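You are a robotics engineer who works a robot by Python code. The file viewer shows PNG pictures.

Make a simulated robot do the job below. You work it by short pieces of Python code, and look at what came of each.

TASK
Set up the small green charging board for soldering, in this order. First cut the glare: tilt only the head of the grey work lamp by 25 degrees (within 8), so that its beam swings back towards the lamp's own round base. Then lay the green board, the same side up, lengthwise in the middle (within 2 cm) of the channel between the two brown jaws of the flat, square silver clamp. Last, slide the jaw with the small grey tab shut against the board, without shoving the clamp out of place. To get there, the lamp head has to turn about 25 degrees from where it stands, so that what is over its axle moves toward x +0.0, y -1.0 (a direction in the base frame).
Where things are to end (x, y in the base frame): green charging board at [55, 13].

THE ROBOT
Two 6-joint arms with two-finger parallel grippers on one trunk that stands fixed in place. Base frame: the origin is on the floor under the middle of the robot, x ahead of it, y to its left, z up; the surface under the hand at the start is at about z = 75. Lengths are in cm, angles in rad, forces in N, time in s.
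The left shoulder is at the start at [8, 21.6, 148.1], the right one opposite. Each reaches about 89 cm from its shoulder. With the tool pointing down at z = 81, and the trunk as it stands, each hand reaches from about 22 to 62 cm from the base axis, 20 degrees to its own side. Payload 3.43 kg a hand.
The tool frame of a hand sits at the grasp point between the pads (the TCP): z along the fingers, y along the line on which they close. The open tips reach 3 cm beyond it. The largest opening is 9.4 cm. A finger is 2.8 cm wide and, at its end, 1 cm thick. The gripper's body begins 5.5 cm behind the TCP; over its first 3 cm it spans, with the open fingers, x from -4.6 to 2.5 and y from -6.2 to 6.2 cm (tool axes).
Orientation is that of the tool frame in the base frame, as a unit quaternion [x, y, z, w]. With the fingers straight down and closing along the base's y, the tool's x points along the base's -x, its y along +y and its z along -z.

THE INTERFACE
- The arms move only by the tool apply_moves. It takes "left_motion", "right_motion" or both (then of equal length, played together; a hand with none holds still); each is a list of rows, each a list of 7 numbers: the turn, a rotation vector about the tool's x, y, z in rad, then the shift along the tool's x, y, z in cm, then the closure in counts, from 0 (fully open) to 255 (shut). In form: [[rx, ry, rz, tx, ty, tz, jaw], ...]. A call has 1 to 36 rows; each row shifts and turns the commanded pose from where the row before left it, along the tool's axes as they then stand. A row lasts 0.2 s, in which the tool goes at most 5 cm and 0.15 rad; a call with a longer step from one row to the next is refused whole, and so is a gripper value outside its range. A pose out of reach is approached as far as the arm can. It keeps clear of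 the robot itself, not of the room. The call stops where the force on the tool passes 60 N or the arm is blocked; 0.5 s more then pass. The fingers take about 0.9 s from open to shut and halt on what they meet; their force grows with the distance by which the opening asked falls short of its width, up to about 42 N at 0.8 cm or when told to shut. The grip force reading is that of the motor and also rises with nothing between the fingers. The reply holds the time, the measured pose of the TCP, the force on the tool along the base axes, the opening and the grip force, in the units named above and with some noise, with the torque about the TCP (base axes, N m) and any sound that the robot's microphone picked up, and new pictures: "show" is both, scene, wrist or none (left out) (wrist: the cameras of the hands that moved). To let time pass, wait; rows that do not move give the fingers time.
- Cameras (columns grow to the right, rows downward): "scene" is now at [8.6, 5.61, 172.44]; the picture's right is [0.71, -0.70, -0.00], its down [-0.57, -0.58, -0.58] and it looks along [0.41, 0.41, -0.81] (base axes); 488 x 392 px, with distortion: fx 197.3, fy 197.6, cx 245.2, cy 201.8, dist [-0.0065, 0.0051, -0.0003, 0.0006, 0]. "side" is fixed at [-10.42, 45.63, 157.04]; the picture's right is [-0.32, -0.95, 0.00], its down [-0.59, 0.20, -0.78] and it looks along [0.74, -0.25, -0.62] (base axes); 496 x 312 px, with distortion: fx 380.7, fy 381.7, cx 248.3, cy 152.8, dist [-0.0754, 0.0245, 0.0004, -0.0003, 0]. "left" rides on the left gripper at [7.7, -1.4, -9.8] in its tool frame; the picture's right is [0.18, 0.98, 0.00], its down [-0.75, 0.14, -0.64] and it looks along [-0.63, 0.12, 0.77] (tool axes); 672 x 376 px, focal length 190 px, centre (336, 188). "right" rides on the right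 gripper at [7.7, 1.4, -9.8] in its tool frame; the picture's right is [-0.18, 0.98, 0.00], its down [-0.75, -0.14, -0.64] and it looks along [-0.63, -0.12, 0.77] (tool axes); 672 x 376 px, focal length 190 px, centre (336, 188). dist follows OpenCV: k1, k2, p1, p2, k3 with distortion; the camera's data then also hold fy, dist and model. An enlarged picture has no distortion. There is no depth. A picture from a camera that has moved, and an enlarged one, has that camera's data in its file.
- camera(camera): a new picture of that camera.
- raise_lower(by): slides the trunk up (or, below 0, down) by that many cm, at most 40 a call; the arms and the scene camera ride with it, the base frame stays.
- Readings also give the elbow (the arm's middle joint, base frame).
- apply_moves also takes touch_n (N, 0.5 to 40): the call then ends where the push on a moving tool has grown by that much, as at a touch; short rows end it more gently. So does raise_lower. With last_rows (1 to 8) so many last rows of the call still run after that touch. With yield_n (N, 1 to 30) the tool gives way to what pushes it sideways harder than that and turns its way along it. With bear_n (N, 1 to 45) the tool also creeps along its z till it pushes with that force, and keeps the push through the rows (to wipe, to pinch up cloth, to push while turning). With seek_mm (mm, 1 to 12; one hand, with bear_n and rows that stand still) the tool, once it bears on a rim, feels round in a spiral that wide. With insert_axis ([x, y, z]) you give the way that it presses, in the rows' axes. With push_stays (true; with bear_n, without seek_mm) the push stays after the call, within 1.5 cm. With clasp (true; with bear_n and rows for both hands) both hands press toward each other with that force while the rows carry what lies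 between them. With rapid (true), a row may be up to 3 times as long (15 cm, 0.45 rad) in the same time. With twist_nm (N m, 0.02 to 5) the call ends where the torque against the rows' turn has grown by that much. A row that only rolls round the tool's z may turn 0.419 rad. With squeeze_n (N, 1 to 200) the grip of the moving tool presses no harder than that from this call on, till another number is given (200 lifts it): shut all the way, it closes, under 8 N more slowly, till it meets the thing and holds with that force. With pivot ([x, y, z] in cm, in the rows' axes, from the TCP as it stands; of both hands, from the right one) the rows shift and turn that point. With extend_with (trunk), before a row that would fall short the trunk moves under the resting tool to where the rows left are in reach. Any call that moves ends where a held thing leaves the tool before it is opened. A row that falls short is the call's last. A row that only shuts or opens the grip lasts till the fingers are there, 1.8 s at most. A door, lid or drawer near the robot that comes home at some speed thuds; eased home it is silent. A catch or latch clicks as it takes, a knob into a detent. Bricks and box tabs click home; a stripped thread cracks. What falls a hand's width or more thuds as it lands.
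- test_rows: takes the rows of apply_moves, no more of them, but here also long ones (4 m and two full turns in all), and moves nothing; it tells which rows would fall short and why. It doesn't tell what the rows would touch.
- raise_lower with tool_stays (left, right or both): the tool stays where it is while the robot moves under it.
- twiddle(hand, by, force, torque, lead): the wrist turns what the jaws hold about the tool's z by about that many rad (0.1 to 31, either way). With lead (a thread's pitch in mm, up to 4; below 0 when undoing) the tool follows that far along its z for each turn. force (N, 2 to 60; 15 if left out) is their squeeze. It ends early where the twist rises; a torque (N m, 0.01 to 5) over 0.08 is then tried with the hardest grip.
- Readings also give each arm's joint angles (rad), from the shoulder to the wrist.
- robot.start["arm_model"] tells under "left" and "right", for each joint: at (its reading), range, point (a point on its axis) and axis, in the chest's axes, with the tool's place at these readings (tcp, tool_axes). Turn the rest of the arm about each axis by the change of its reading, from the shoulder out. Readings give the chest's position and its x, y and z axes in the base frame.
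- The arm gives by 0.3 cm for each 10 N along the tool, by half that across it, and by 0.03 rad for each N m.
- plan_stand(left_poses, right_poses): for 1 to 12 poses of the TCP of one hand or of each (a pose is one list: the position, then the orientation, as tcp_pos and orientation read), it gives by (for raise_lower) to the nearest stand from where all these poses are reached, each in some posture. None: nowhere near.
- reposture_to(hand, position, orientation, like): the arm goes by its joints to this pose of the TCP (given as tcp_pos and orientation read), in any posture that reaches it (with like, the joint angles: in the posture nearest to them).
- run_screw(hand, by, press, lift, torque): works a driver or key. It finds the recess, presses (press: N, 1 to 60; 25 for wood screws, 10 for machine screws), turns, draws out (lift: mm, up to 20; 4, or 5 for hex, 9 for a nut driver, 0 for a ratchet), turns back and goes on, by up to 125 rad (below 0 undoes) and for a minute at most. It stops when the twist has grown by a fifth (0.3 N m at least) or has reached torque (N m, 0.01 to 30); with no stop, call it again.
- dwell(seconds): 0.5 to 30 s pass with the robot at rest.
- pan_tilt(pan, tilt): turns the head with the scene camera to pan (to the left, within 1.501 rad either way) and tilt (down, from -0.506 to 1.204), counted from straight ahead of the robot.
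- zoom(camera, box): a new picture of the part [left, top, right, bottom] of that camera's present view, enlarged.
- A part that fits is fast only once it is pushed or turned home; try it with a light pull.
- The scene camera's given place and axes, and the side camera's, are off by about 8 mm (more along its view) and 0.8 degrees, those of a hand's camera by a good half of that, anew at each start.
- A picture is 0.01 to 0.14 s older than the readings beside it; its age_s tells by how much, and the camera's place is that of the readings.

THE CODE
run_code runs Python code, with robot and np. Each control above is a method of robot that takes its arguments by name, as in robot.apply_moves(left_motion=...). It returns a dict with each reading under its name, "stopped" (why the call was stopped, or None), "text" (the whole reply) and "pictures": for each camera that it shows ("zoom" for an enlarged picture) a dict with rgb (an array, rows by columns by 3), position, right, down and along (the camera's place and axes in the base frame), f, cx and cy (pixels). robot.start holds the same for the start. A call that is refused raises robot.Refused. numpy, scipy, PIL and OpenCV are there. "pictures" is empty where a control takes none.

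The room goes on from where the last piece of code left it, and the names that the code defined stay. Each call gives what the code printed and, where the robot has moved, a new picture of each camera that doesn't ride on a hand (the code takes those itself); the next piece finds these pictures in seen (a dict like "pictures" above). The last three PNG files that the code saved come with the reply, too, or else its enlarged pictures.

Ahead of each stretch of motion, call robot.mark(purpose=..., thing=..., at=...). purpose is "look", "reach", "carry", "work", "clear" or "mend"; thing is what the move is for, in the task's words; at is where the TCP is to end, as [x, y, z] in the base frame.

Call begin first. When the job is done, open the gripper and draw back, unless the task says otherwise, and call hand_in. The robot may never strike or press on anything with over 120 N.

Request:
begin()

```text
The code runs in /workdir/runs/start0.
t: 0.0
left_tcp_pos: [68.3, 21.48, 115.41]
left_orientation: [0.0, 1.0, 0.0, 0.001]
left_contact_force: [-0.3, 1.1, 0.4]
left_moment: [0.02, -0.02, 0.01]
left_opening: 9.4
left_grasp_force: 0.1
left_joint angles: [0.0, 0.845, 0.0, 1.131, 0.0, -1.976, 0.0]
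left_elbow: [37.63, 21.52, 126.94]
right_tcp_pos: [63.66, 3.7, 117.31]
right_orientation: [0.0, 1.0, 0.0, 0.0]
right_contact_force: [0.3, 0.1, -0.2]
right_moment: [0.01, 0.02, 0.0]
right_opening: 9.39
right_grasp_force: 0.1
right_joint angles: [-0.426, 0.895, 0.0, 1.094, 0.0, -1.99, 0.426]
right_elbow: [36.16, -9.1, 128.17]
trunk travel left (down, up): [-81.2, 2.8]
chest position: [0.06, -0.0, 147.98]
chest axes: [[1.0, -0.0002, -0.0003], [0.0002, 1.0, -0.0001], [0.0003, 0.0001, 1.0]]
head pan, tilt: [0.791, 0.949]
at 0 s; pictures: scene, side
```

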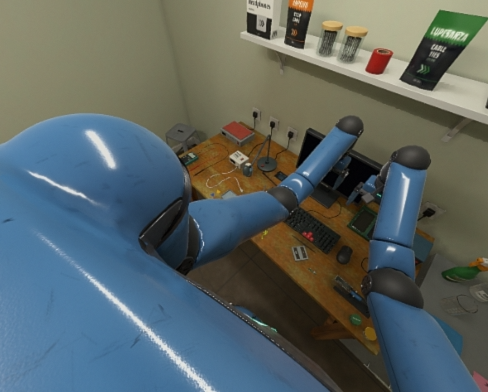

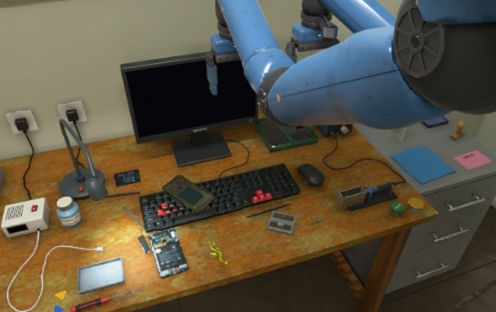

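```python
print(robot.start.keys())
print(robot.start['arm_model'])
for k,v in robot.start['pictures'].items():
    print(k,{a:b for a,b in v.items() if a!='rgb'})
r=robot.zoom(camera='side',box=[30,100,170,230])
print(r['text'])
print({a:b for a,b in r['pictures']['zoom'].items() if a!='rgb'}, r['pictures']['zoom']['rgb'].shape)
r=robot.zoom(camera='side',box=[240,185,330,250])
r=robot.zoom(camera='side',box=[120,160,250,290])
```

```text
dict_keys(['stopped', 'text', 't', 'left_tcp_pos', 'left_orientation', 'left_contact_force', 'left_moment', 'left_opening', 'left_grasp_force', 'left_joint angles', 'left_elbow', 'right_tcp_pos', 'right_orientation', 'right_contact_force', 'right_moment', 'right_opening', 'right_grasp_force', 'right_joint angles', 'right_elbow', 'trunk travel left (down, up)', 'chest position', 'chest axes', 'head pan, tilt', 'pictures', 'arm_model'])
{'left': {'at': [0.0, 0.84544, 0.0, 1.1308, 0.0, -1.97624, -0.00017], 'range': [[-1.8675, 1.8675], [-1.15192, 2.16421], [0.0, 0.0], [0.03491, 2.56563], [-2.86234, 2.86234], [-2.00713, 2.00713], [-3.00197, 3.00197]], 'point': [[7.95, 21.55, 10.21], [7.95, 21.55, 0.03], [16.09, 21.55, -7.18], [37.53, 21.55, -21.24], [48.33, 21.55, -20.63], [68.17, 21.55, -12.1], [68.17, 21.55, -19.1]], 'axis': [[-0.0003, -0.0001, 1.0], [0.0, -1.0, -0.0001], [0.0, 0.0, 0.0], [0.0, -1.0, -0.0001], [-0.9188, 0.0001, -0.3948], [0.0, -1.0, -0.0001], [-0.0004, -0.0001, 1.0]], 'slides': [False, False, False, False, False, False, False], 'tcp': [68.18, 21.55, -32.6], 'tool_axes': [[-1.0, 0.0001, -0.0004], [0.0001, 1.0, 0.0001], [0.0004, 0.0001, -1.0]]}, 'right': {'at': [-0.42638, 0.89553, 0.0, 1.09467, 0.0, -1.99037, 0.42656], 'range': [[-1.8675, 1.8675], [-1.15192, 2.16421], [0.0, 0.0], [0.03491, 2.56563], [-2.86234, 2.86234], [-2.00713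, 2.00713], [-3.00197, 3.00197]], 'point': [[7.95, -21.57, 10.21], [7.95, -21.57, 0.02], [15.68, -18.06, -6.77], [35.82, -8.92, -19.73], [45.64, -4.45, -18.97], [63.6, 3.7, -10.17], [63.6, 3.7, -17.17]], 'axis': [[0.0003, 0.0001, -1.0], [0.4135, -0.9105, 0.0001], [0.0, 0.0, 0.0], [0.4135, -0.9105, 0.0001], [0.8314, 0.3776, 0.4076], [0.4135, -0.9105, 0.0001], [0.0004, 0.0001, -1.0]], 'slides': [False, False, False, False, False, False, False], 'tcp': [63.6, 3.7, -30.67], 'tool_axes': [[-1.0, 0.0002, -0.0004], [0.0002, 1.0, 0.0001], [0.0004, 0.0001, -1.0]]}}
scene {'position': array([  8.6 ,   5.61, 172.44]), 'right': array([ 7.105e-01, -7.037e-01, -2.000e-04]), 'down': array([-0.5726, -0.578 , -0.5814]), 'along': array([ 0.409 ,  0.4132, -0.8136]), 'f': 197.3, 'cx': 245.2, 'cy': 201.8, 'fy': 197.6, 'dist': array([-0.0065,  0.0051, -0.0003,  0.0006,  0.    ]), 'model': 'radial', 'age_s': 0.013}
right {'position': array([ 56.11,   5.26, 127.1 ]), 'right': array([1.837e-01, 9.830e-01, 3.000e-04]), 'down': array([ 0.7526, -0.1408,  0.6433]), 'along': array([ 0.6323, -0.118 , -0.7657]), 'f': 190.0, 'cx': 336.0, 'cy': 188.0, 'age_s': 0.031}
left {'position': array([ 60.63,  20.15, 125.15]), 'right': array([-1.838e-01,  9.830e-01, -4.000e-04]), 'down': array([0.7543, 0.1413, 0.6413]), 'along': array([ 0.6304,  0.1175, -0.7673]), 'f': 190.0, 'cx': 336.0, 'cy': 188.0, 'age_s': 0.043}
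side {'position': array([-10.42,  45.63, 157.04]), 'right': array([-0.3227, -0.9465,  0.    ]), 'down': array([-0.5864,  0.2   , -0.7849]), 'along': array([ 0.7429, -0.2533, -0.6196]), 'f': 380.7, 'cx': 248.3, 'cy': 152.8, 'fy': 381.7, 'dist': array([-0.0754,  0.0245,  0.0004, -0.0003,  0.    ]), 'model': 'radial', 'age_s': 0.019}
2.34 times; it has an f, cx and cy of its own
{'position': array([-10.42,  45.63, 157.04]), 'right': array([-0.3227, -0.9465,  0.    ]), 'down': array([-0.5864,  0.2   , -0.7849]), 'along': array([ 0.7429, -0.2533, -0.6196]), 'f': 892.3, 'cx': 602.3, 'cy': 126.4, 'age_s': 0.019} (312, 496, 3)
at 0 s; pictures: 002_zoom.png, 003_zoom.png, 004_zoom.png
```

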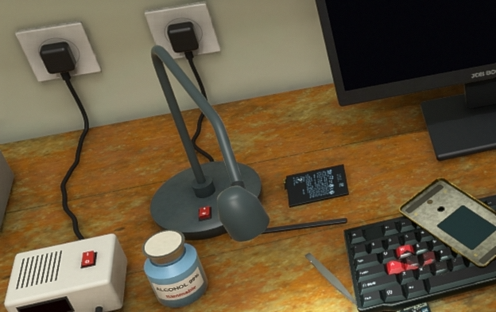

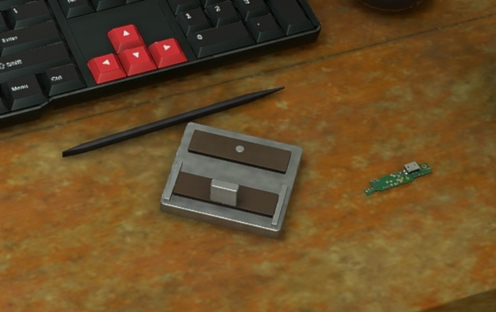

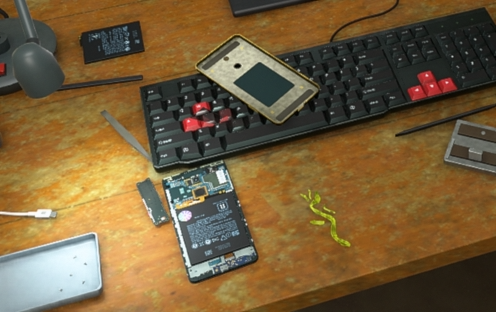

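```python
from PIL import Image
import cv2
P={}
def save(p,name,s=2):
    im=Image.fromarray(p['rgb'].astype(np.uint8))
    im=im.resize((int(im.width*s),int(im.height*s)),Image.BICUBIC)
    im.save(name+'.png'); P[name]=p
def zm(cam,box,name,s=2):
    r=robot.zoom(camera=cam,box=box); p=r['pictures']['zoom']; save(p,name,s); print(name,r['text'],p['rgb'].shape); return p
def cam(c,name,s=2):
    r=robot.camera(camera=c); p=r['pictures'][c]; save(p,name,s); return p
cam('left','l0');cam('right','r0');cam('scene','s0')
```

```text
at 0 s; pictures: l0.png, r0.png, s0.png
```

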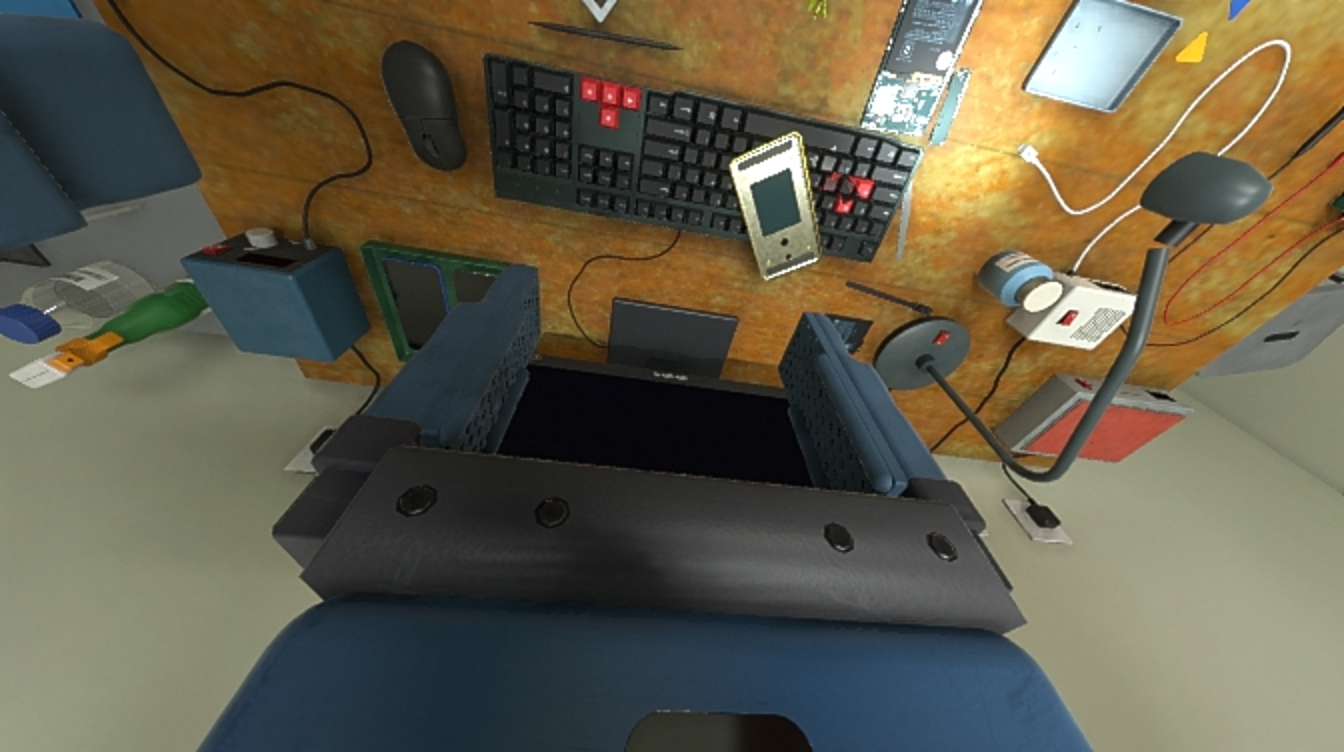

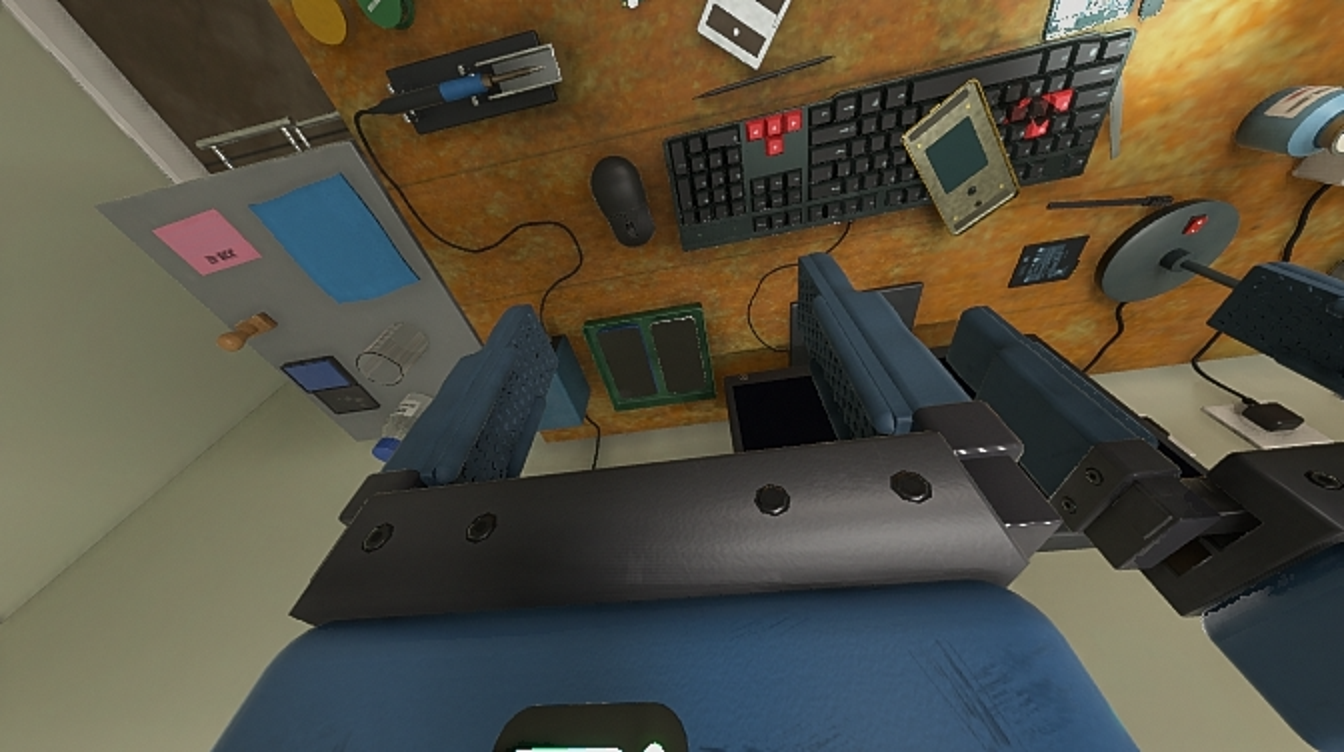

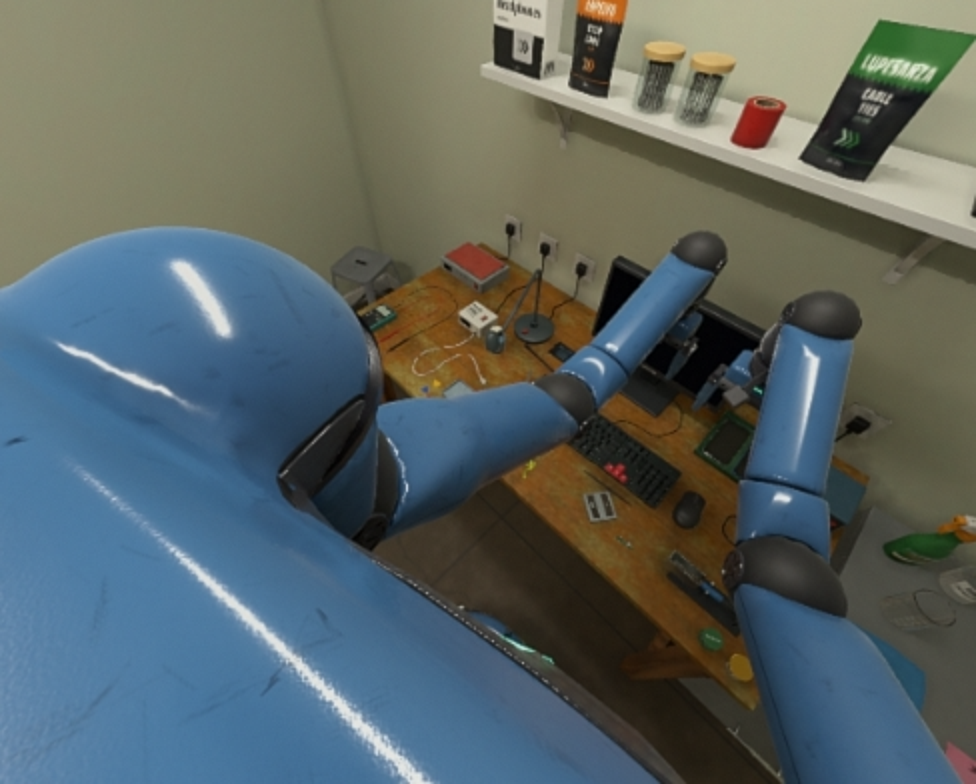

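```python
zm('left',[545,55,665,150],'lz1',2)
zm('side',[70,150,125,210],'sz1',2.5)
zm('scene',[225,120,295,185],'cz1',2.5)
```

```text
lz1 3.96 times; it has an f, cx and cy of its own (376, 672, 3)
sz1 5.12 times; it has an f, cx and cy of its own (312, 496, 3)
cz1 6.02 times; it has an f, cx and cy of its own (392, 488, 3)
at 0 s; pictures: lz1.png, sz1.png, cz1.png
```

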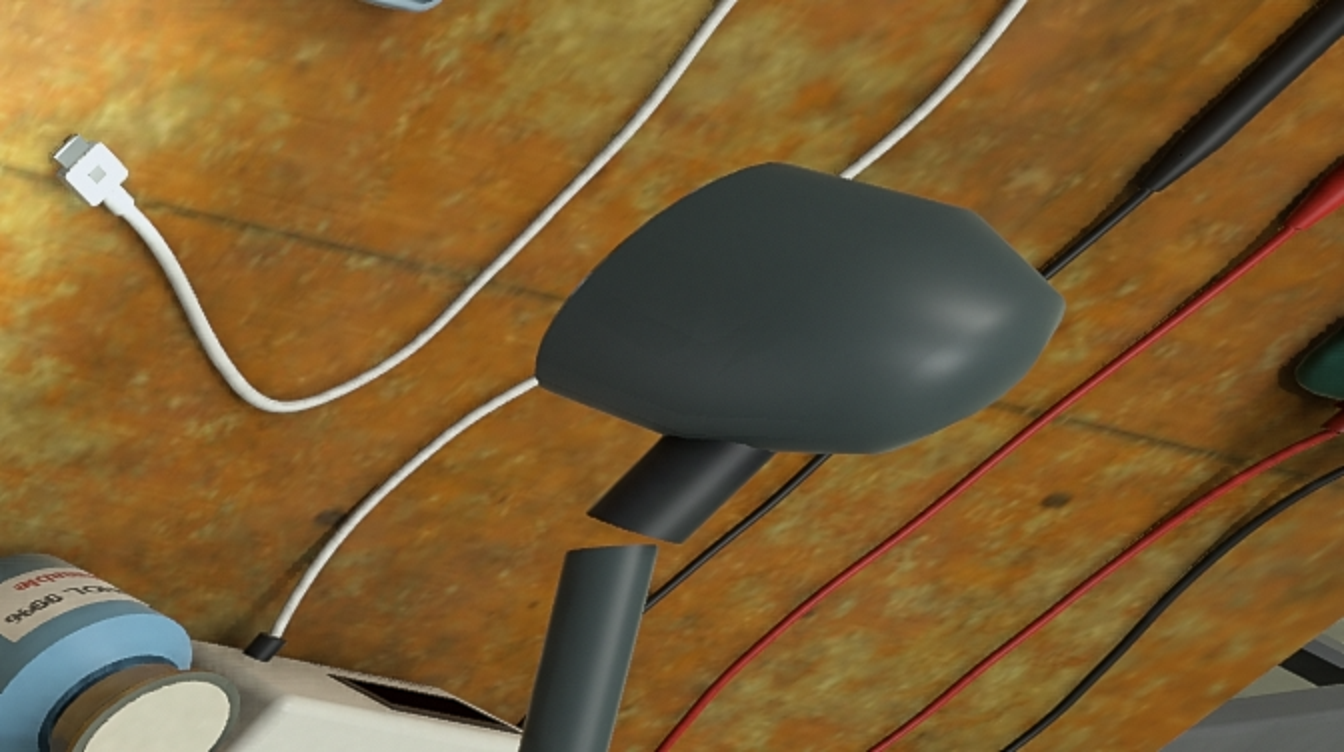

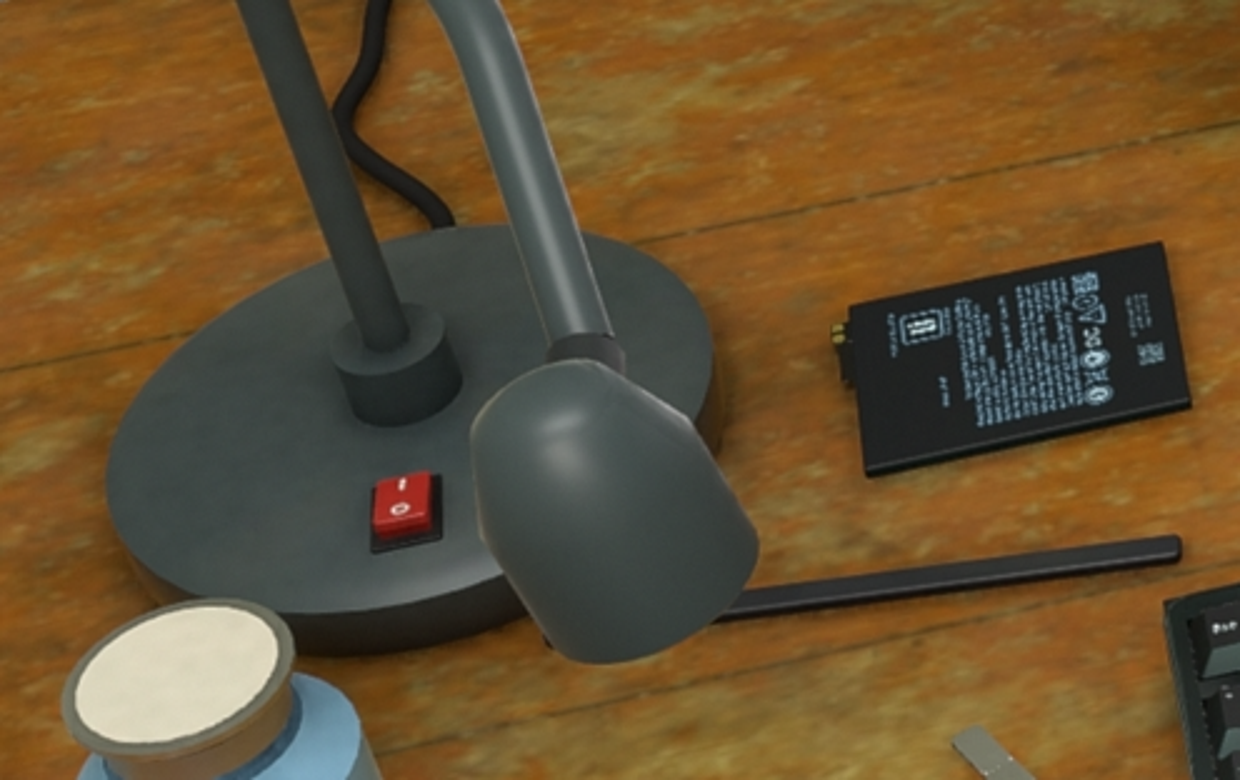

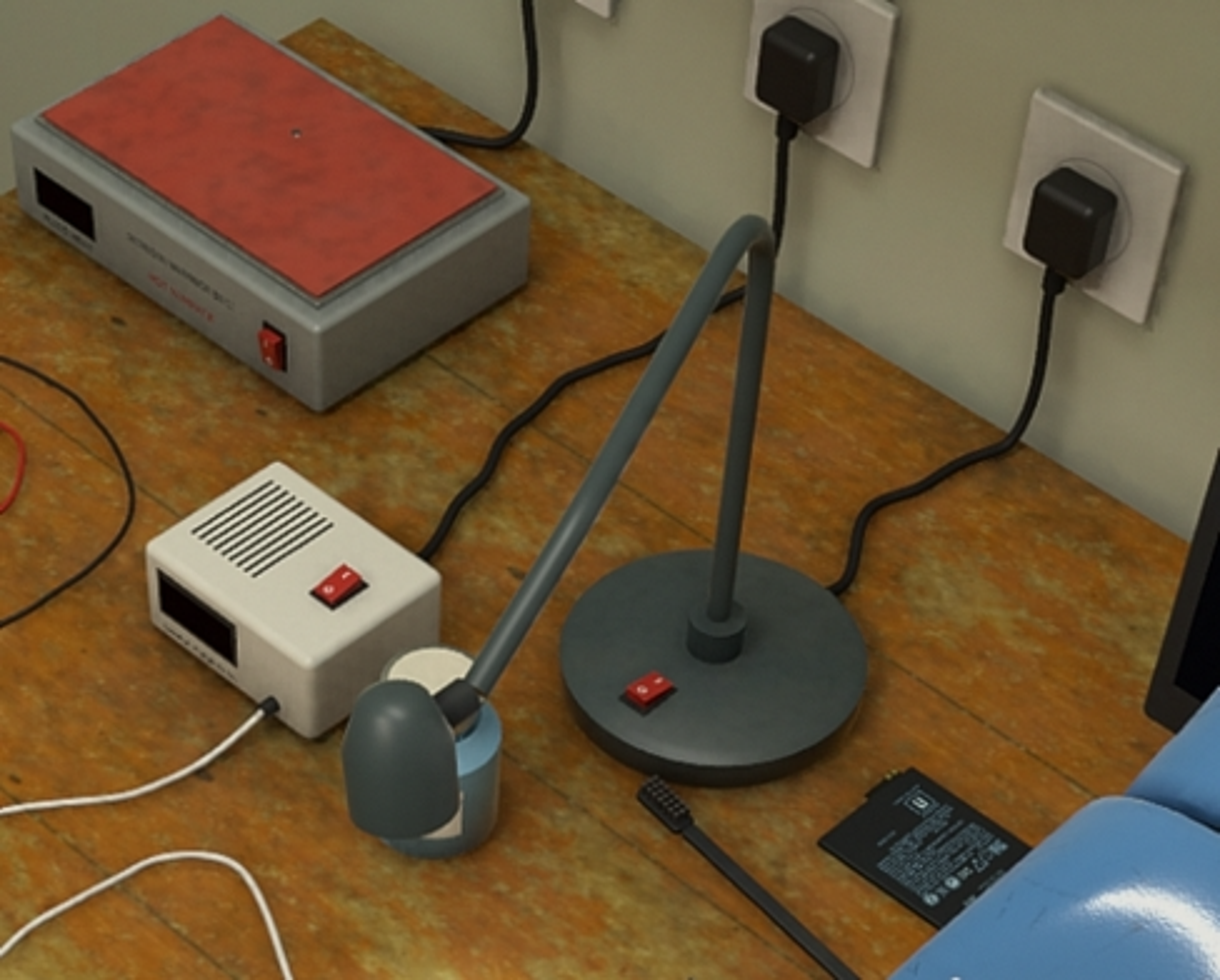

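```python
def ray(p,u,v,s=1):
    # u,v in the picture scaled by s
    u=(u+0.5)/s-0.5; v=(v+0.5)/s-0.5
    if 'dist' in p:
        K=np.array([[p['f'],0,p['cx']],[0,p['fy'],p['cy']],[0,0,1]])
        x,y=cv2.undistortPoints(np.array([[[u,v]]],float),K,p['dist'])[0,0]
    else:
        x=(u-p['cx'])/p['f'];y=(v-p['cy'])/p['f']
    d=p['along']+x*p['right']+y*p['down']
    return np.array(p['position'],float),d/np.linalg.norm(d)
def tri(rs):
    A=np.zeros((3,3));b=np.zeros(3)
    for o,d in rs:
        M=np.eye(3)-np.outer(d,d);A+=M;b+=M@o
    X=np.linalg.solve(A,b)
    return X.round(2),[round(float(np.linalg.norm(np.cross(X-o,d))),2) for o,d in rs]
def onz(r,z):
    o,d=r; return (o+d*(z-o[2])/d[2]).round(2)
def proj(p,X,s=1):
    d=np.array(X,float)-p['position'];z=d@p['along']
    u=p['cx']+p['f']*(d@p['right'])/z; v=p['cy']+p['f']*(d@p['down'])/z
    return np.stack([(u+.5)*s-.5,(v+.5)*s-.5],-1)
print('arm end',tri([ray(P['lz1'],612,547,2),ray(P['sz1'],581,340,2.5),ray(P['cz1'],478,688,2.5)]))
print('neck end',tri([ray(P['lz1'],636,527,2),ray(P['sz1'],586,350,2.5),ray(P['cz1'],472,693,2.5)]))
print('switch',tri([ray(P['l0'],941,337,2),ray(P['sz1'],404,500,2.5),ray(P['cz1'],648,688,2.5),ray(P['r0'],1196,223,2)]))
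print('base collar',tri([ray(P['l0'],927,364,2),ray(P['sz1'],387,337,2.5),ray(P['cz1'],717,617,2.5),ray(P['r0'],1177,260,2)]))
print('head mid',tri([ray(P['lz1'],800,310,2),ray(P['sz1'],610,505,2.5),ray(P['cz1'],400,760,2.5)]))
print('bottle cap',tri([ray(P['l0'],1043,295,2),ray(P['sz1'],178,673,2.5),ray(P['cz1'],430,675,2.5)]))
print('bend',tri([ray(P['l0'],1040,475,2),ray(P['cz1'],752,228,2.5)]))
zm('scene',[275,230,325,285],'cz2',2.5)
zm('side',[260,200,330,240],'sz2',2.5)
zm('right',[295,0,425,60],'rz2',2)
```

```text
arm end (array([65.06, 58.6 , 97.  ]), [0.44, 0.24, 0.53])
neck end (array([64.64, 58.5 , 97.11]), [0.43, 0.24, 0.54])
switch (array([84.68, 66.69, 77.8 ]), [0.95, 0.41, 0.8, 0.9])
base collar (array([89.36, 66.82, 78.71]), [0.9, 0.41, 0.91, 0.84])
head mid (array([60.94, 58.34, 96.49]), [0.41, 0.23, 0.5])
bottle cap (array([74.83, 70.2 , 82.58]), [0.72, 0.11, 0.78])
bend (array([ 87.86,  65.92, 100.69]), [0.6, 0.6])
cz2 7.11 times; it has an f, cx and cy of its own (392, 488, 3)
sz2 7.03 times; it has an f, cx and cy of its own (312, 496, 3)
rz2 5.17 times; it has an f, cx and cy of its own (376, 672, 3)
at 0 s; pictures: cz2.png, sz2.png, rz2.png
```

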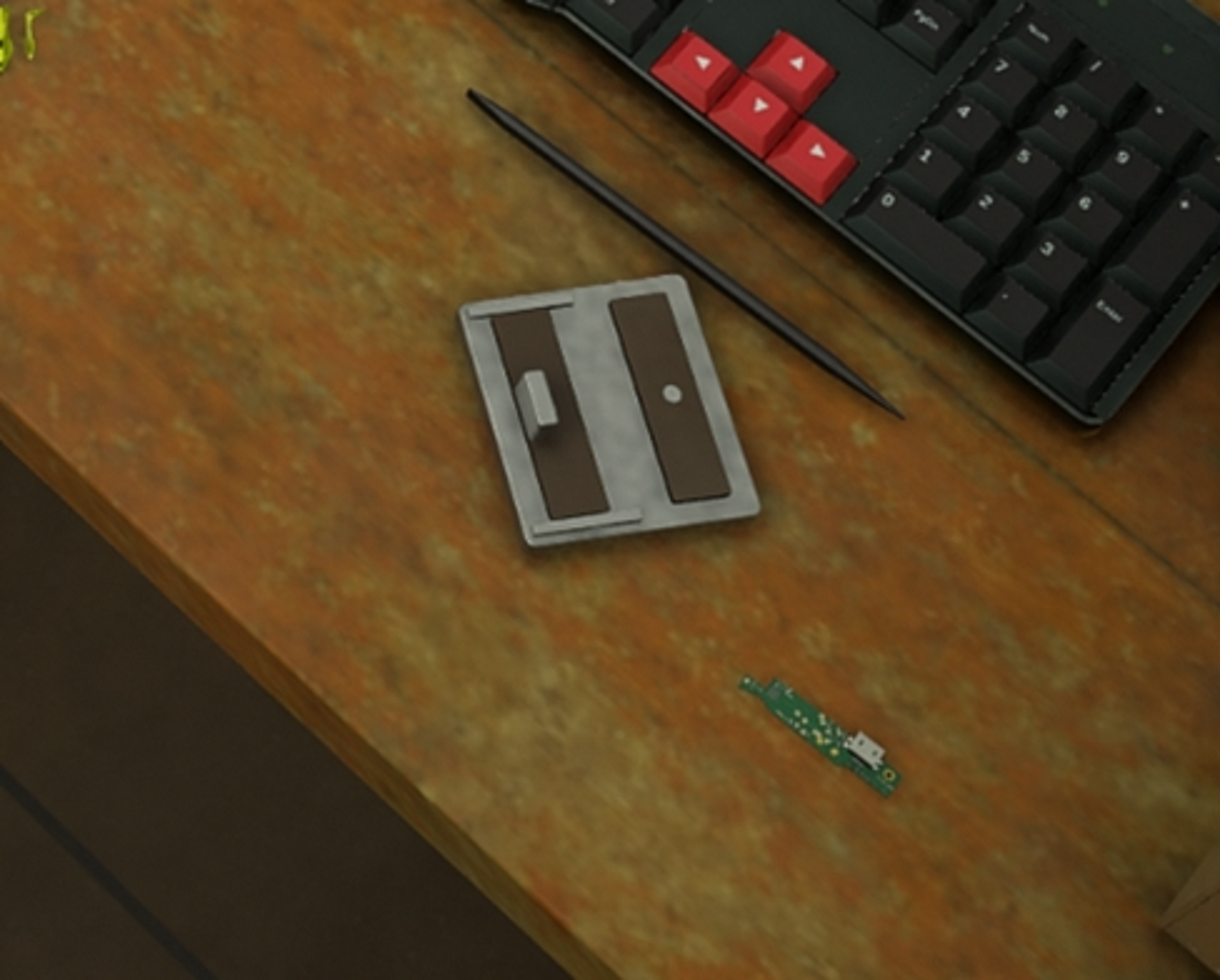

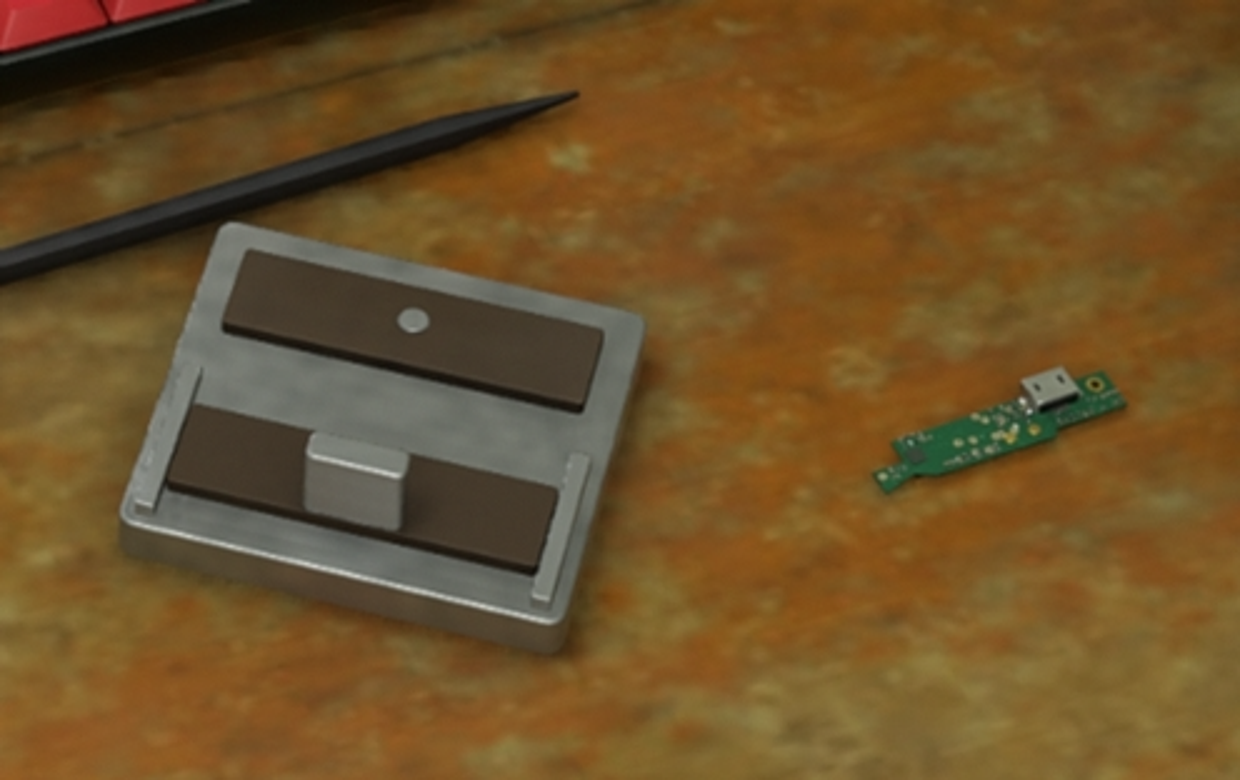

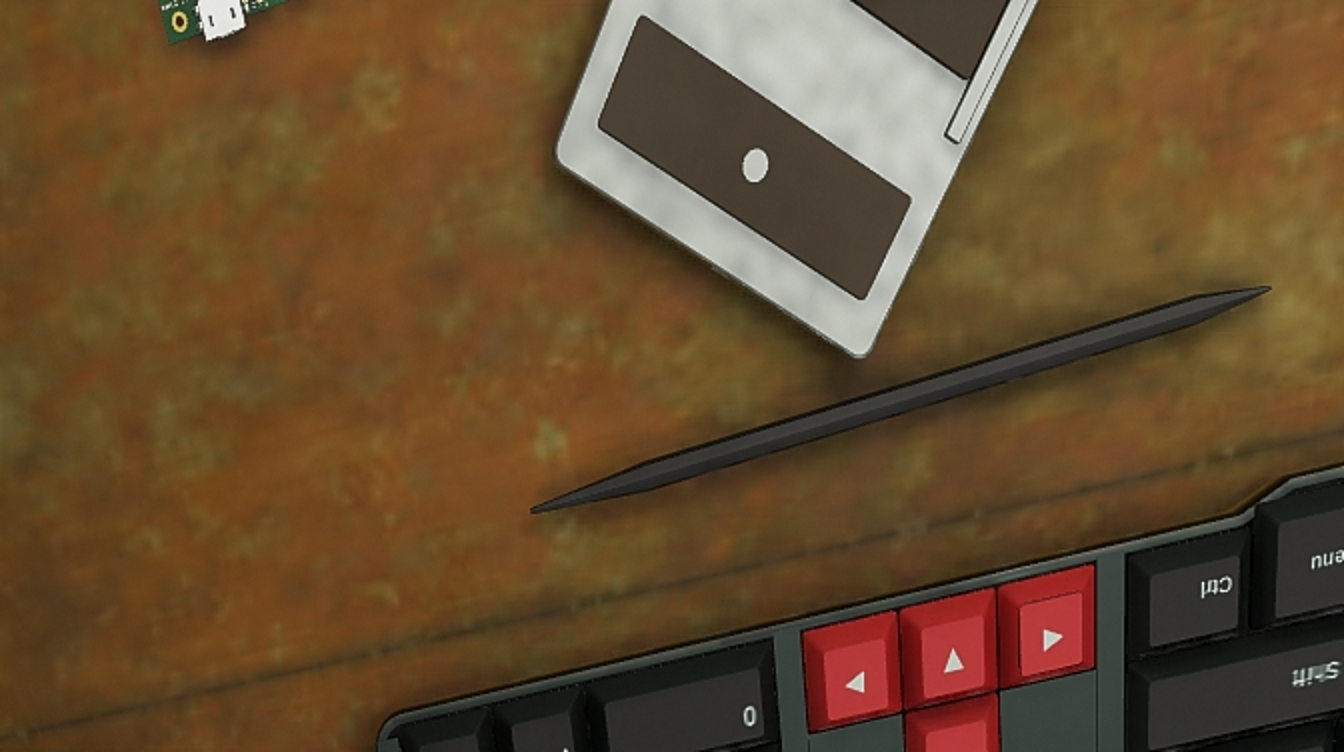

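```python
def projd(p,X):
    d=np.array(X,float)-p['position'];z=d@p['along']
    x=(d@p['right'])/z;y=(d@p['down'])/z
    if 'dist' in p:
        k1,k2,p1,p2,k3=p['dist'];r2=x*x+y*y;k=1+k1*r2+k2*r2*r2
        x,y=x*k+2*p1*x*y+p2*(r2+2*x*x),y*k+p1*(r2+2*y*y)+2*p2*x*y
    return np.stack([p['cx']+p['f']*x,p['cy']+p.get('fy',p['f'])*y],-1)
for n,pts in dict(screw=[('cz2',672,394),('sz2',413,320),('rz2',755,165)],
   hole=[('cz2',888,775),('sz2',1094,384),('rz2',179,21)],
   spud=[('cz2',904,417),('sz2',578,95),('rz2',531,511)],
   j1=[('cz2',666,293),('sz2',246,249),('rz2',864,300)],
   j2=[('cz2',730,494),('sz2',604,329),('rz2',598,125)],
   j3=[('cz2',673,500),('sz2',583,405),('rz2',641,15)],
   j4=[('cz2',611,300),('sz2',222,324),('rz2',911,198)],
   m1=[('cz2',549,308),('sz2',196,404),('rz2',966,79)],
   m2=[('cz2',609,510),('sz2',558,489)],
   tab=[('cz2',541,398),('sz2',358,451)],
   h2=[('cz2',747,682),('sz2',882,476)],
   ).items():
    rs=[ray(P[a],u,v,2 if a[0]=='r' else 2.5) for a,u,v in pts]
    print(n,tri(rs),[onz(r,75 if n in('hole','h2','spud') else 76.4)[:2] for r in rs])
zm('side',[190,20,260,110],'sz3',2.5)
zm('scene',[320,145,390,215],'cz3',2.5)
zm('left',[430,110,600,250],'lz3',2)
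```

```text
screw (array([55.78, 11.91, 76.12]), [0.52, 0.57, 0.36]) [array([55.82, 11.39]), array([55.73, 12.57]), array([55.42, 11.84])]
hole (array([51.71,  1.53, 75.1 ]), [0.49, 0.67, 0.36]) [array([51.8 ,  1.03]), array([52.05,  2.1 ]), array([51.36,  1.42])]
spud (array([60.42,  6.87, 75.1 ]), [0.53, 0.55, 0.38]) [array([60.68,  6.37]), array([60.67,  7.36]), array([60.05,  6.87])]
j1 (array([58.19, 13.86, 76.03]), [0.56, 0.55, 0.37]) [array([58.21, 13.31]), array([58.02, 14.54]), array([57.81, 13.81])]
j2 (array([54.64,  9.03, 76.03]), [0.5, 0.59, 0.34]) [array([54.57,  8.53]), array([54.56,  9.74]), array([54.31,  8.96])]
j3 (array([53.3 , 10.02, 76.06]), [0.48, 0.57, 0.35]) [array([53.29,  9.56]), array([53.2 , 10.72]), array([52.98,  9.93])]
j4 (array([56.83, 14.84, 76.04]), [0.56, 0.54, 0.38]) [array([56.9, 14.3]), array([56.64, 15.51]), array([56.45, 14.76])]
m1 (array([55.31, 15.91, 76.14]), [0.52, 0.53, 0.37]) [array([55.43, 15.42]), array([55.2 , 16.52]), array([54.95, 15.82])]
m2 (array([52.91, 10.9 , 74.5 ]), [0.28, 0.28]) [array([51.79, 10.64]), array([51.74, 11.8 ])]
tab (array([53.59, 14.15, 75.87]), [0.29, 0.29]) [array([53.07, 13.94]), array([53.47, 14.46])]
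h2 (array([52.17,  5.35, 73.47]), [0.36, 0.36]) [array([51.17,  5.17]), array([51.4 ,  6.21])]
sz3 3.42 times; it has an f, cx and cy of its own (312, 496, 3)
cz3 5.60 times; it has an f, cx and cy of its own (392, 488, 3)
lz3 2.69 times; it has an f, cx and cy of its own (376, 672, 3)
at 0 s; pictures: sz3.png, cz3.png, lz3.png
```

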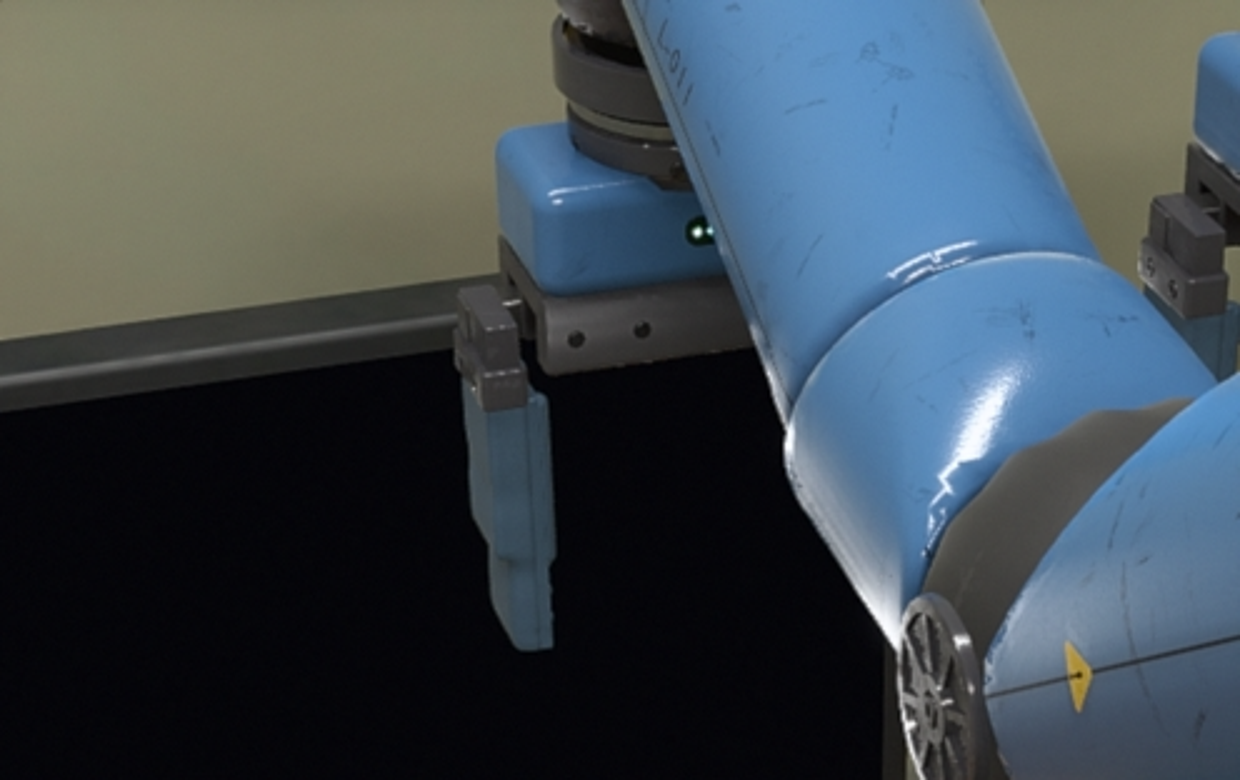

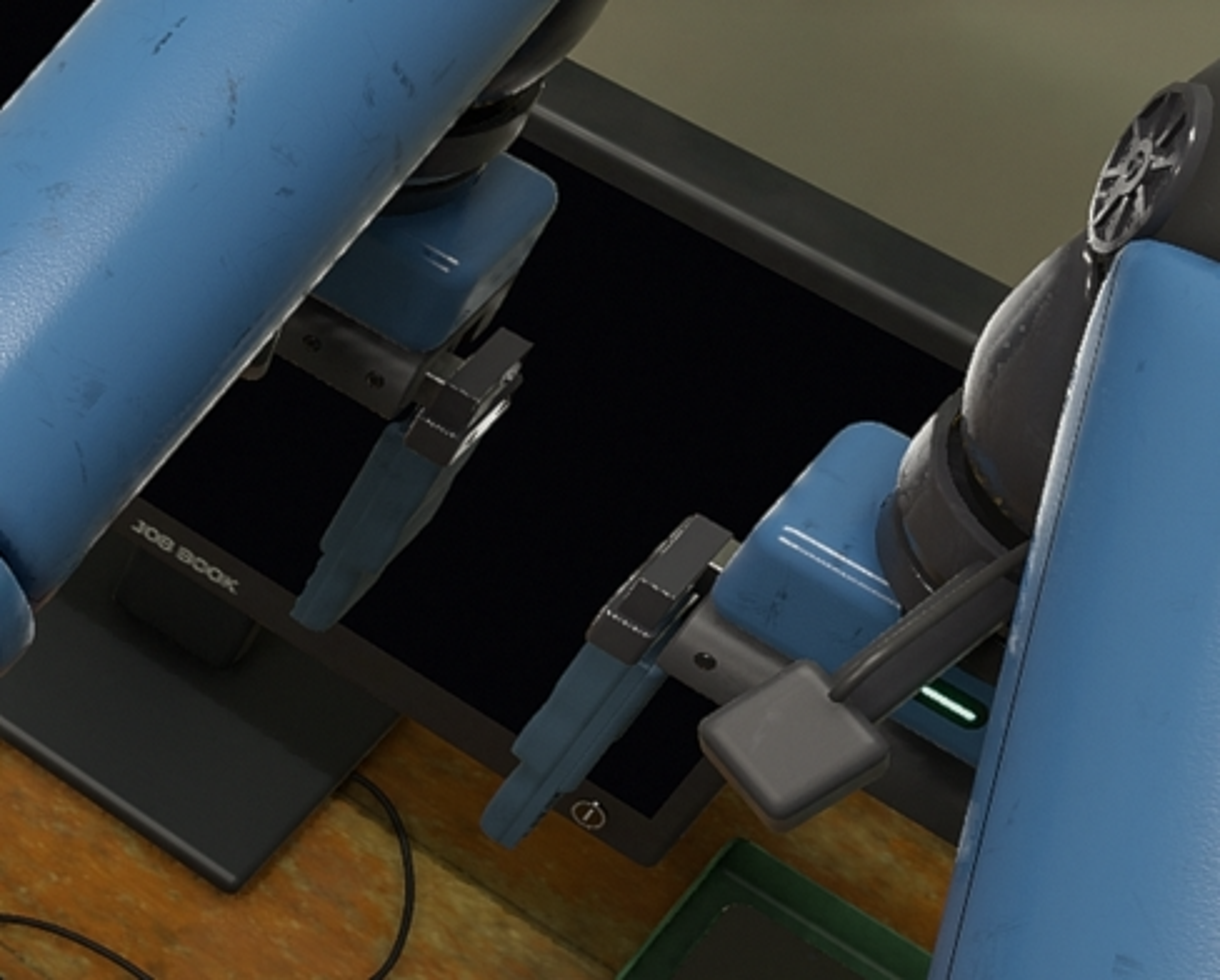

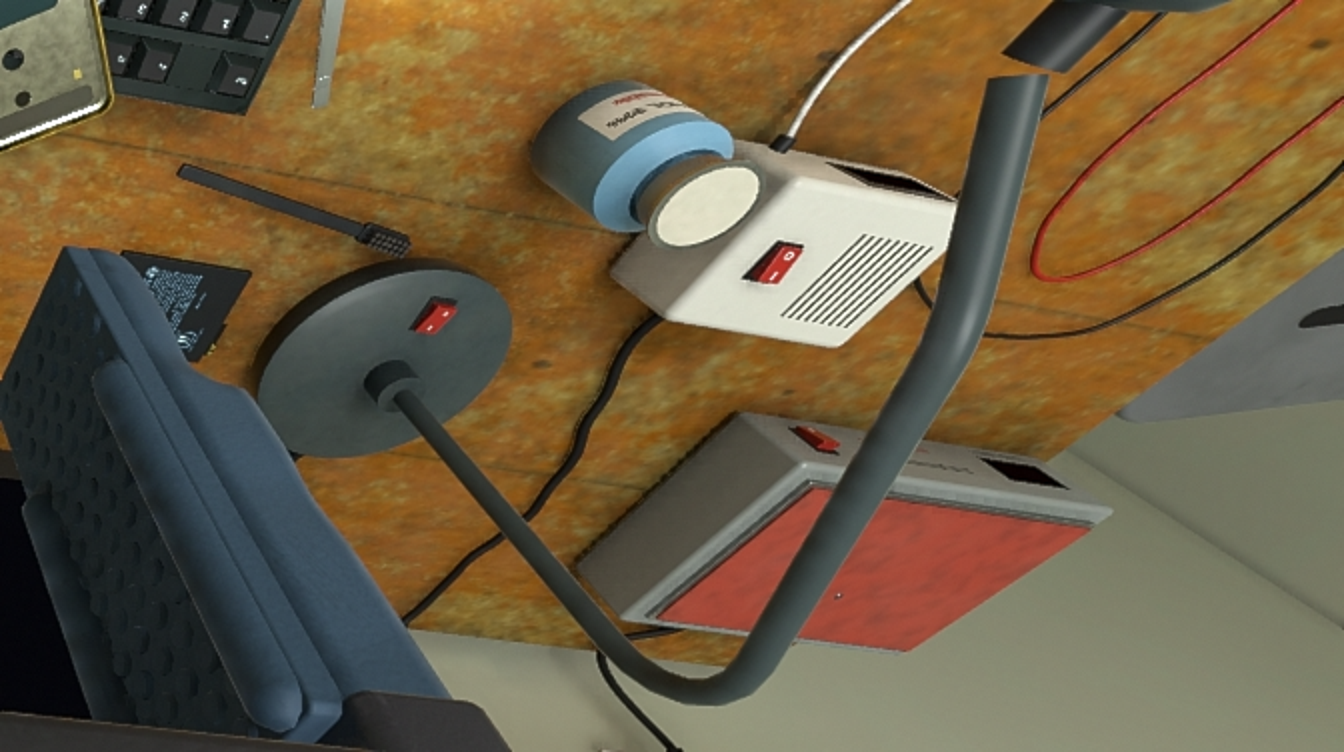

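```python
from scipy.optimize import least_squares
from scipy.spatial.transform import Rotation as Rot
SC={k:(2.5 if k[:2] in('sz','cz') else 2) for k in P}
CAM={k:{'l':'left','r':'right','c':'scene','s':'side'}[k[0]] for k in P}; CAM['s0']='scene'
obs=dict(screw=[('cz2',672,394),('sz2',413,320),('rz2',755,165)],
   hole=[('cz2',888,775),('sz2',1094,384),('rz2',179,21)],
   spud=[('cz2',904,417),('sz2',578,95),('rz2',531,511),('l0',528,23)],
   spud2=[('cz2',470,92),('rz2',1271,288),('l0',681,48)],
   j1=[('cz2',666,293),('sz2',246,249),('rz2',864,300)],
   j2=[('cz2',730,494),('sz2',604,329),('rz2',598,125)],
   j3=[('cz2',673,500),('sz2',583,405),('rz2',641,15)],
   j4=[('cz2',611,300),('sz2',222,324),('rz2',911,198)],
   m1=[('cz2',549,308),('sz2',196,404),('rz2',966,79)],
   arm=[('lz1',612,547),('sz1',581,342),('cz1',478,688)],
   sw=[('lz3',437,318),('sz1',402,498),('cz1',649,687),('r0',1196,223)],
   col=[('lz3',400,394),('sz1',387,337),('cz1',717,617)],
   sw2=[('lz3',779,265),('cz1',337,583)],
   dot=[('lz3',839,596),('cz1',296,133)],
   bat=[('lz3',252,271),('sz1',866,471),('cz1',819,842),('r0',1089,236)],
   cap=[('lz3',708,205),('sz1',177,673)],
   red=[('lz3',815,487),('cz1',318,297)],
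   red2=[('lz3',1093,528),('cz1',41,118)],
   red3=[('lz3',662,617),('cz1',499,187)],
   brush=[('lz3',181,172),('sz1',1180,545),('r0',1047,206)],
   scrL=[('l0',943,546),('sz3',576,339)],
   scrL2=[('l0',839,537),('sz3',642,329)],
   scrL3=[('l0',552,511),('cz3',312,343)],
   scrL4=[('l0',417,500),('cz3',374,380)],
)
cams=['scene','side','left','right']
def corr(p,c):
    Rm=np.stack([p['right'],p['down'],p['along']],1)
    R2=Rm@Rot.from_rotvec(c[3:6]).as_matrix()
    q=dict(p);q['position']=p['position']+Rm@c[:3];q['right'],q['down'],q['along']=R2.T
    return q
names=list(obs)
X0=np.array([tri([ray(P[a],u,v,SC[a]) for a,u,v in obs[n]])[0] for n in names])
sig={'scene':[.5,.5,.9]+[.009]*3,'side':[.5,.5,.9]+[.009]*3,'left':[.27,.27,.4]+[.005]*3,'right':[.27,.27,.4]+[.005]*3}
def res(x):
    C={c:x[6*i:6*i+6] for i,c in enumerate(cams)};X=x[24:].reshape(-1,3);r=[]
    Q={a:corr(P[a],C[CAM[a]]) for a in SC}
    for n,Xi in zip(names,X):
        for a,u,v in obs[n]:
            r+=list((proj(Q[a],Xi,SC[a])-[u,v])/(1.0 if a in('l0','r0') else 2))
    for c in cams:r+=list(C[c]/sig[c])
    r.append((X[names.index('hole')][2]-75.1)/0.4)
    return np.array(r)
s=least_squares(res,np.r_[np.zeros(24),X0.ravel()])
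C={c:s.x[6*i:6*i+6] for i,c in enumerate(cams)}
np.set_printoptions(suppress=True,precision=3,linewidth=150)
print(C,s.cost,len(s.fun))
for n,X in zip(names,s.x[24:].reshape(-1,3)):print(n,X)
# head silhouettes
sil={'lz1':[(770,163),(845,177),(910,193),(972,210),(1020,253),(1064,298),(1058,325),(1030,366),(985,403),(930,433),(870,452),(820,453),(770,449),(665,435),(600,408),(537,378),(543,343),(570,297),(620,243),(680,196),(730,171)],
'sz1':[(575,359),(610,368),(650,394),(692,421),(725,478),(752,522),(759,548),(750,585),(715,622),(660,652),(600,663),(560,650),(520,595),(482,536),(474,480),(471,430),(490,398),(530,370)],
'cz1':[(395,680),(420,686),(440,707),(454,737),(458,780),(458,808),(440,828),(400,839),(365,832),(350,816),(344,780),(343,745),(352,715),(365,691)]}
from scipy.spatial import ConvexHull
def head_pts(c,ax,prof,n=60):
    ax=ax/np.linalg.norm(ax);e1=np.cross(ax,[1,0,0]);e1/=np.linalg.norm(e1);e2=np.cross(ax,e1)
    t=np.linspace(0,2*np.pi,n,endpoint=False)
    return np.concatenate([c+s_*ax+r_*(np.outer(np.cos(t),e1)+np.outer(np.sin(t),e2)) for s_,r_ in prof])
def unp(x):
    ax=Rot.from_euler('yx',[x[4],x[3]]).apply([0,0,1.])
    return x[:3],ax,[(0,x[5]),(x[6],x[7]),(x[8],x[9])]
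def hres(x,sil=sil):
    pts=head_pts(*unp(x));r=[]
    for a,uv in sil.items():
        h=ConvexHull(proj(corr(P[a],C[CAM[a]]),pts,SC[a]))
        r+=list((np.array(uv)@h.equations[:,:2].T+h.equations[:,2]).max(1))
    return np.array(r)
h=least_squares(hres,[61,57,94,-.4,0,2.5,3,2.3,5,1.3])
print(h.x,np.degrees(h.x[3:5]),np.sqrt(np.mean(h.fun**2)));H0=h.x
print(unp(H0))
```

```text
{'scene': array([-0.254, -0.284,  0.553, -0.006,  0.   , -0.01 ]), 'side': array([ 0.577, -0.19 , -0.889,  0.002,  0.002, -0.003]), 'left': array([ 0.208, -0.099,  0.076, -0.   ,  0.005,  0.005]), 'right': array([-0.133,  0.074,  0.437, -0.003, -0.006,  0.002])} 17.907488679199076 155
screw [55.903 11.486 76.24 ]
hole [51.829  1.128 75.306]
spud [60.459  6.483 75.384]
spud2 [59.62 21.44 75.63]
j1 [58.295 13.443 76.155]
j2 [54.766  8.611 76.188]
j3 [53.436  9.592 76.147]
j4 [56.947 14.412 76.105]
m1 [55.45  15.471 76.149]
arm [64.594 58.298 97.35 ]
sw [84.84  66.674 77.68 ]
col [89.41  66.743 78.919]
sw2 [77.377 79.003 80.501]
dot [ 98.445 104.056  80.891]
bat [85.199 56.568 75.22 ]
cap [74.256 69.708 83.047]
red [90.153 93.702 80.944]
red2 [ 89.991 114.038  80.873]
red3 [102.022  93.172  81.487]
brush [80.126 49.561 75.181]
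scrL [ 65.626  25.696 122.141]
scrL2 [ 65.634  23.915 122.147]
scrL3 [ 65.862  19.567 122.022]
scrL4 [ 65.751  17.782 122.105]
[60.606 57.766 94.707 -0.199  0.055  1.971  2.57   2.012  4.511  1.262] [-11.42    3.174] 1.9528033664406192
(array([60.606, 57.766, 94.707]), array([0.055, 0.198, 0.979]), [(0, np.float64(1.9711216188909786)), (np.float64(2.5702636557823273), np.float64(2.012028645424339)), (np.float64(4.510659072147002), np.float64(1.2622166979777163))])
at 0 s; pictures: none, as the robot has not moved
```

```python
def frame(z,y):
    z=np.array(z,float);z/=np.linalg.norm(z);y=np.array(y,float);y-=z*(y@z);y/=np.linalg.norm(y)
    return Rot.from_matrix(np.stack([np.cross(y,z),y,z],1))
def down(yaw): # yaw in deg of closing axis from +y
    return Rot.from_euler('z',yaw,degrees=True)*Rot.from_quat([0,1,0,0])
def pose(p,R):return list(map(float,p))+list(map(float,R.as_quat()))
def lampR(tilt,pitch):
    return Rot.from_euler('x',tilt,degrees=True)*frame([np.cos(np.radians(pitch)),0,-np.sin(np.radians(pitch))],[0,1,0])
for pitch in (0,20,35):
    L=[pose([60.5,58.2,97],lampR(-11.4,pitch)),pose([60.5,58.2,97],lampR(14,pitch)),pose([50,58.2,97+10*np.tan(np.radians(pitch))],lampR(-11.4,pitch))]
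    print(pitch,robot.plan_stand(left_poses=L)['text'])
for ys in ([0,-36],[90,54],[-90,-126]):
    Rr=[pose([51.5,3,78],down(ys[0])),pose([54.5,12.6,79],down(ys[1])),pose([54.5,12.6,90],down(ys[1]))]
    print(ys,robot.plan_stand(right_poses=Rr)['text'],robot.plan_stand(left_poses=Rr)['text'])
# neck
Q=lambda a:corr(P[a],C[CAM[a]])
def plane(a,p1,p2):
    o,d1=ray(Q(a),*p1,SC[a]);o,d2=ray(Q(a),*p2,SC[a]);n=np.cross(d1,d2);return o,n/np.linalg.norm(n)
o1,n1=plane('lz1',(588,515),(665,436));_,n2=plane('lz1',(680,542),(773,452));nl=(n1+n2)/2
o2,n3=plane('cz1',(461,678),(436,695));_,n4=plane('cz1',(480,708),(455,727));nc=(n3+n4)/2
d=np.cross(nl,nc);d/=np.linalg.norm(d);print('neck dir',d)
for x in (62.7,64.3):print(np.linalg.solve(np.array([nl,nc,[1,0,0]]),[nl@o1,nc@o2,x]))
```

```text
0 by: -30.0
20 by: -30.0
35 by: -30.0
[0, -36] by: -20.0 by: -10.0
[90, 54] by: -20.0 by: -10.0
[-90, -126] by: -20.0 by: -10.0
neck dir [-1.    -0.003 -0.013]
[62.7   58.254 97.365]
[64.3   58.259 97.386]
at 0 s; pictures: scene, side
```

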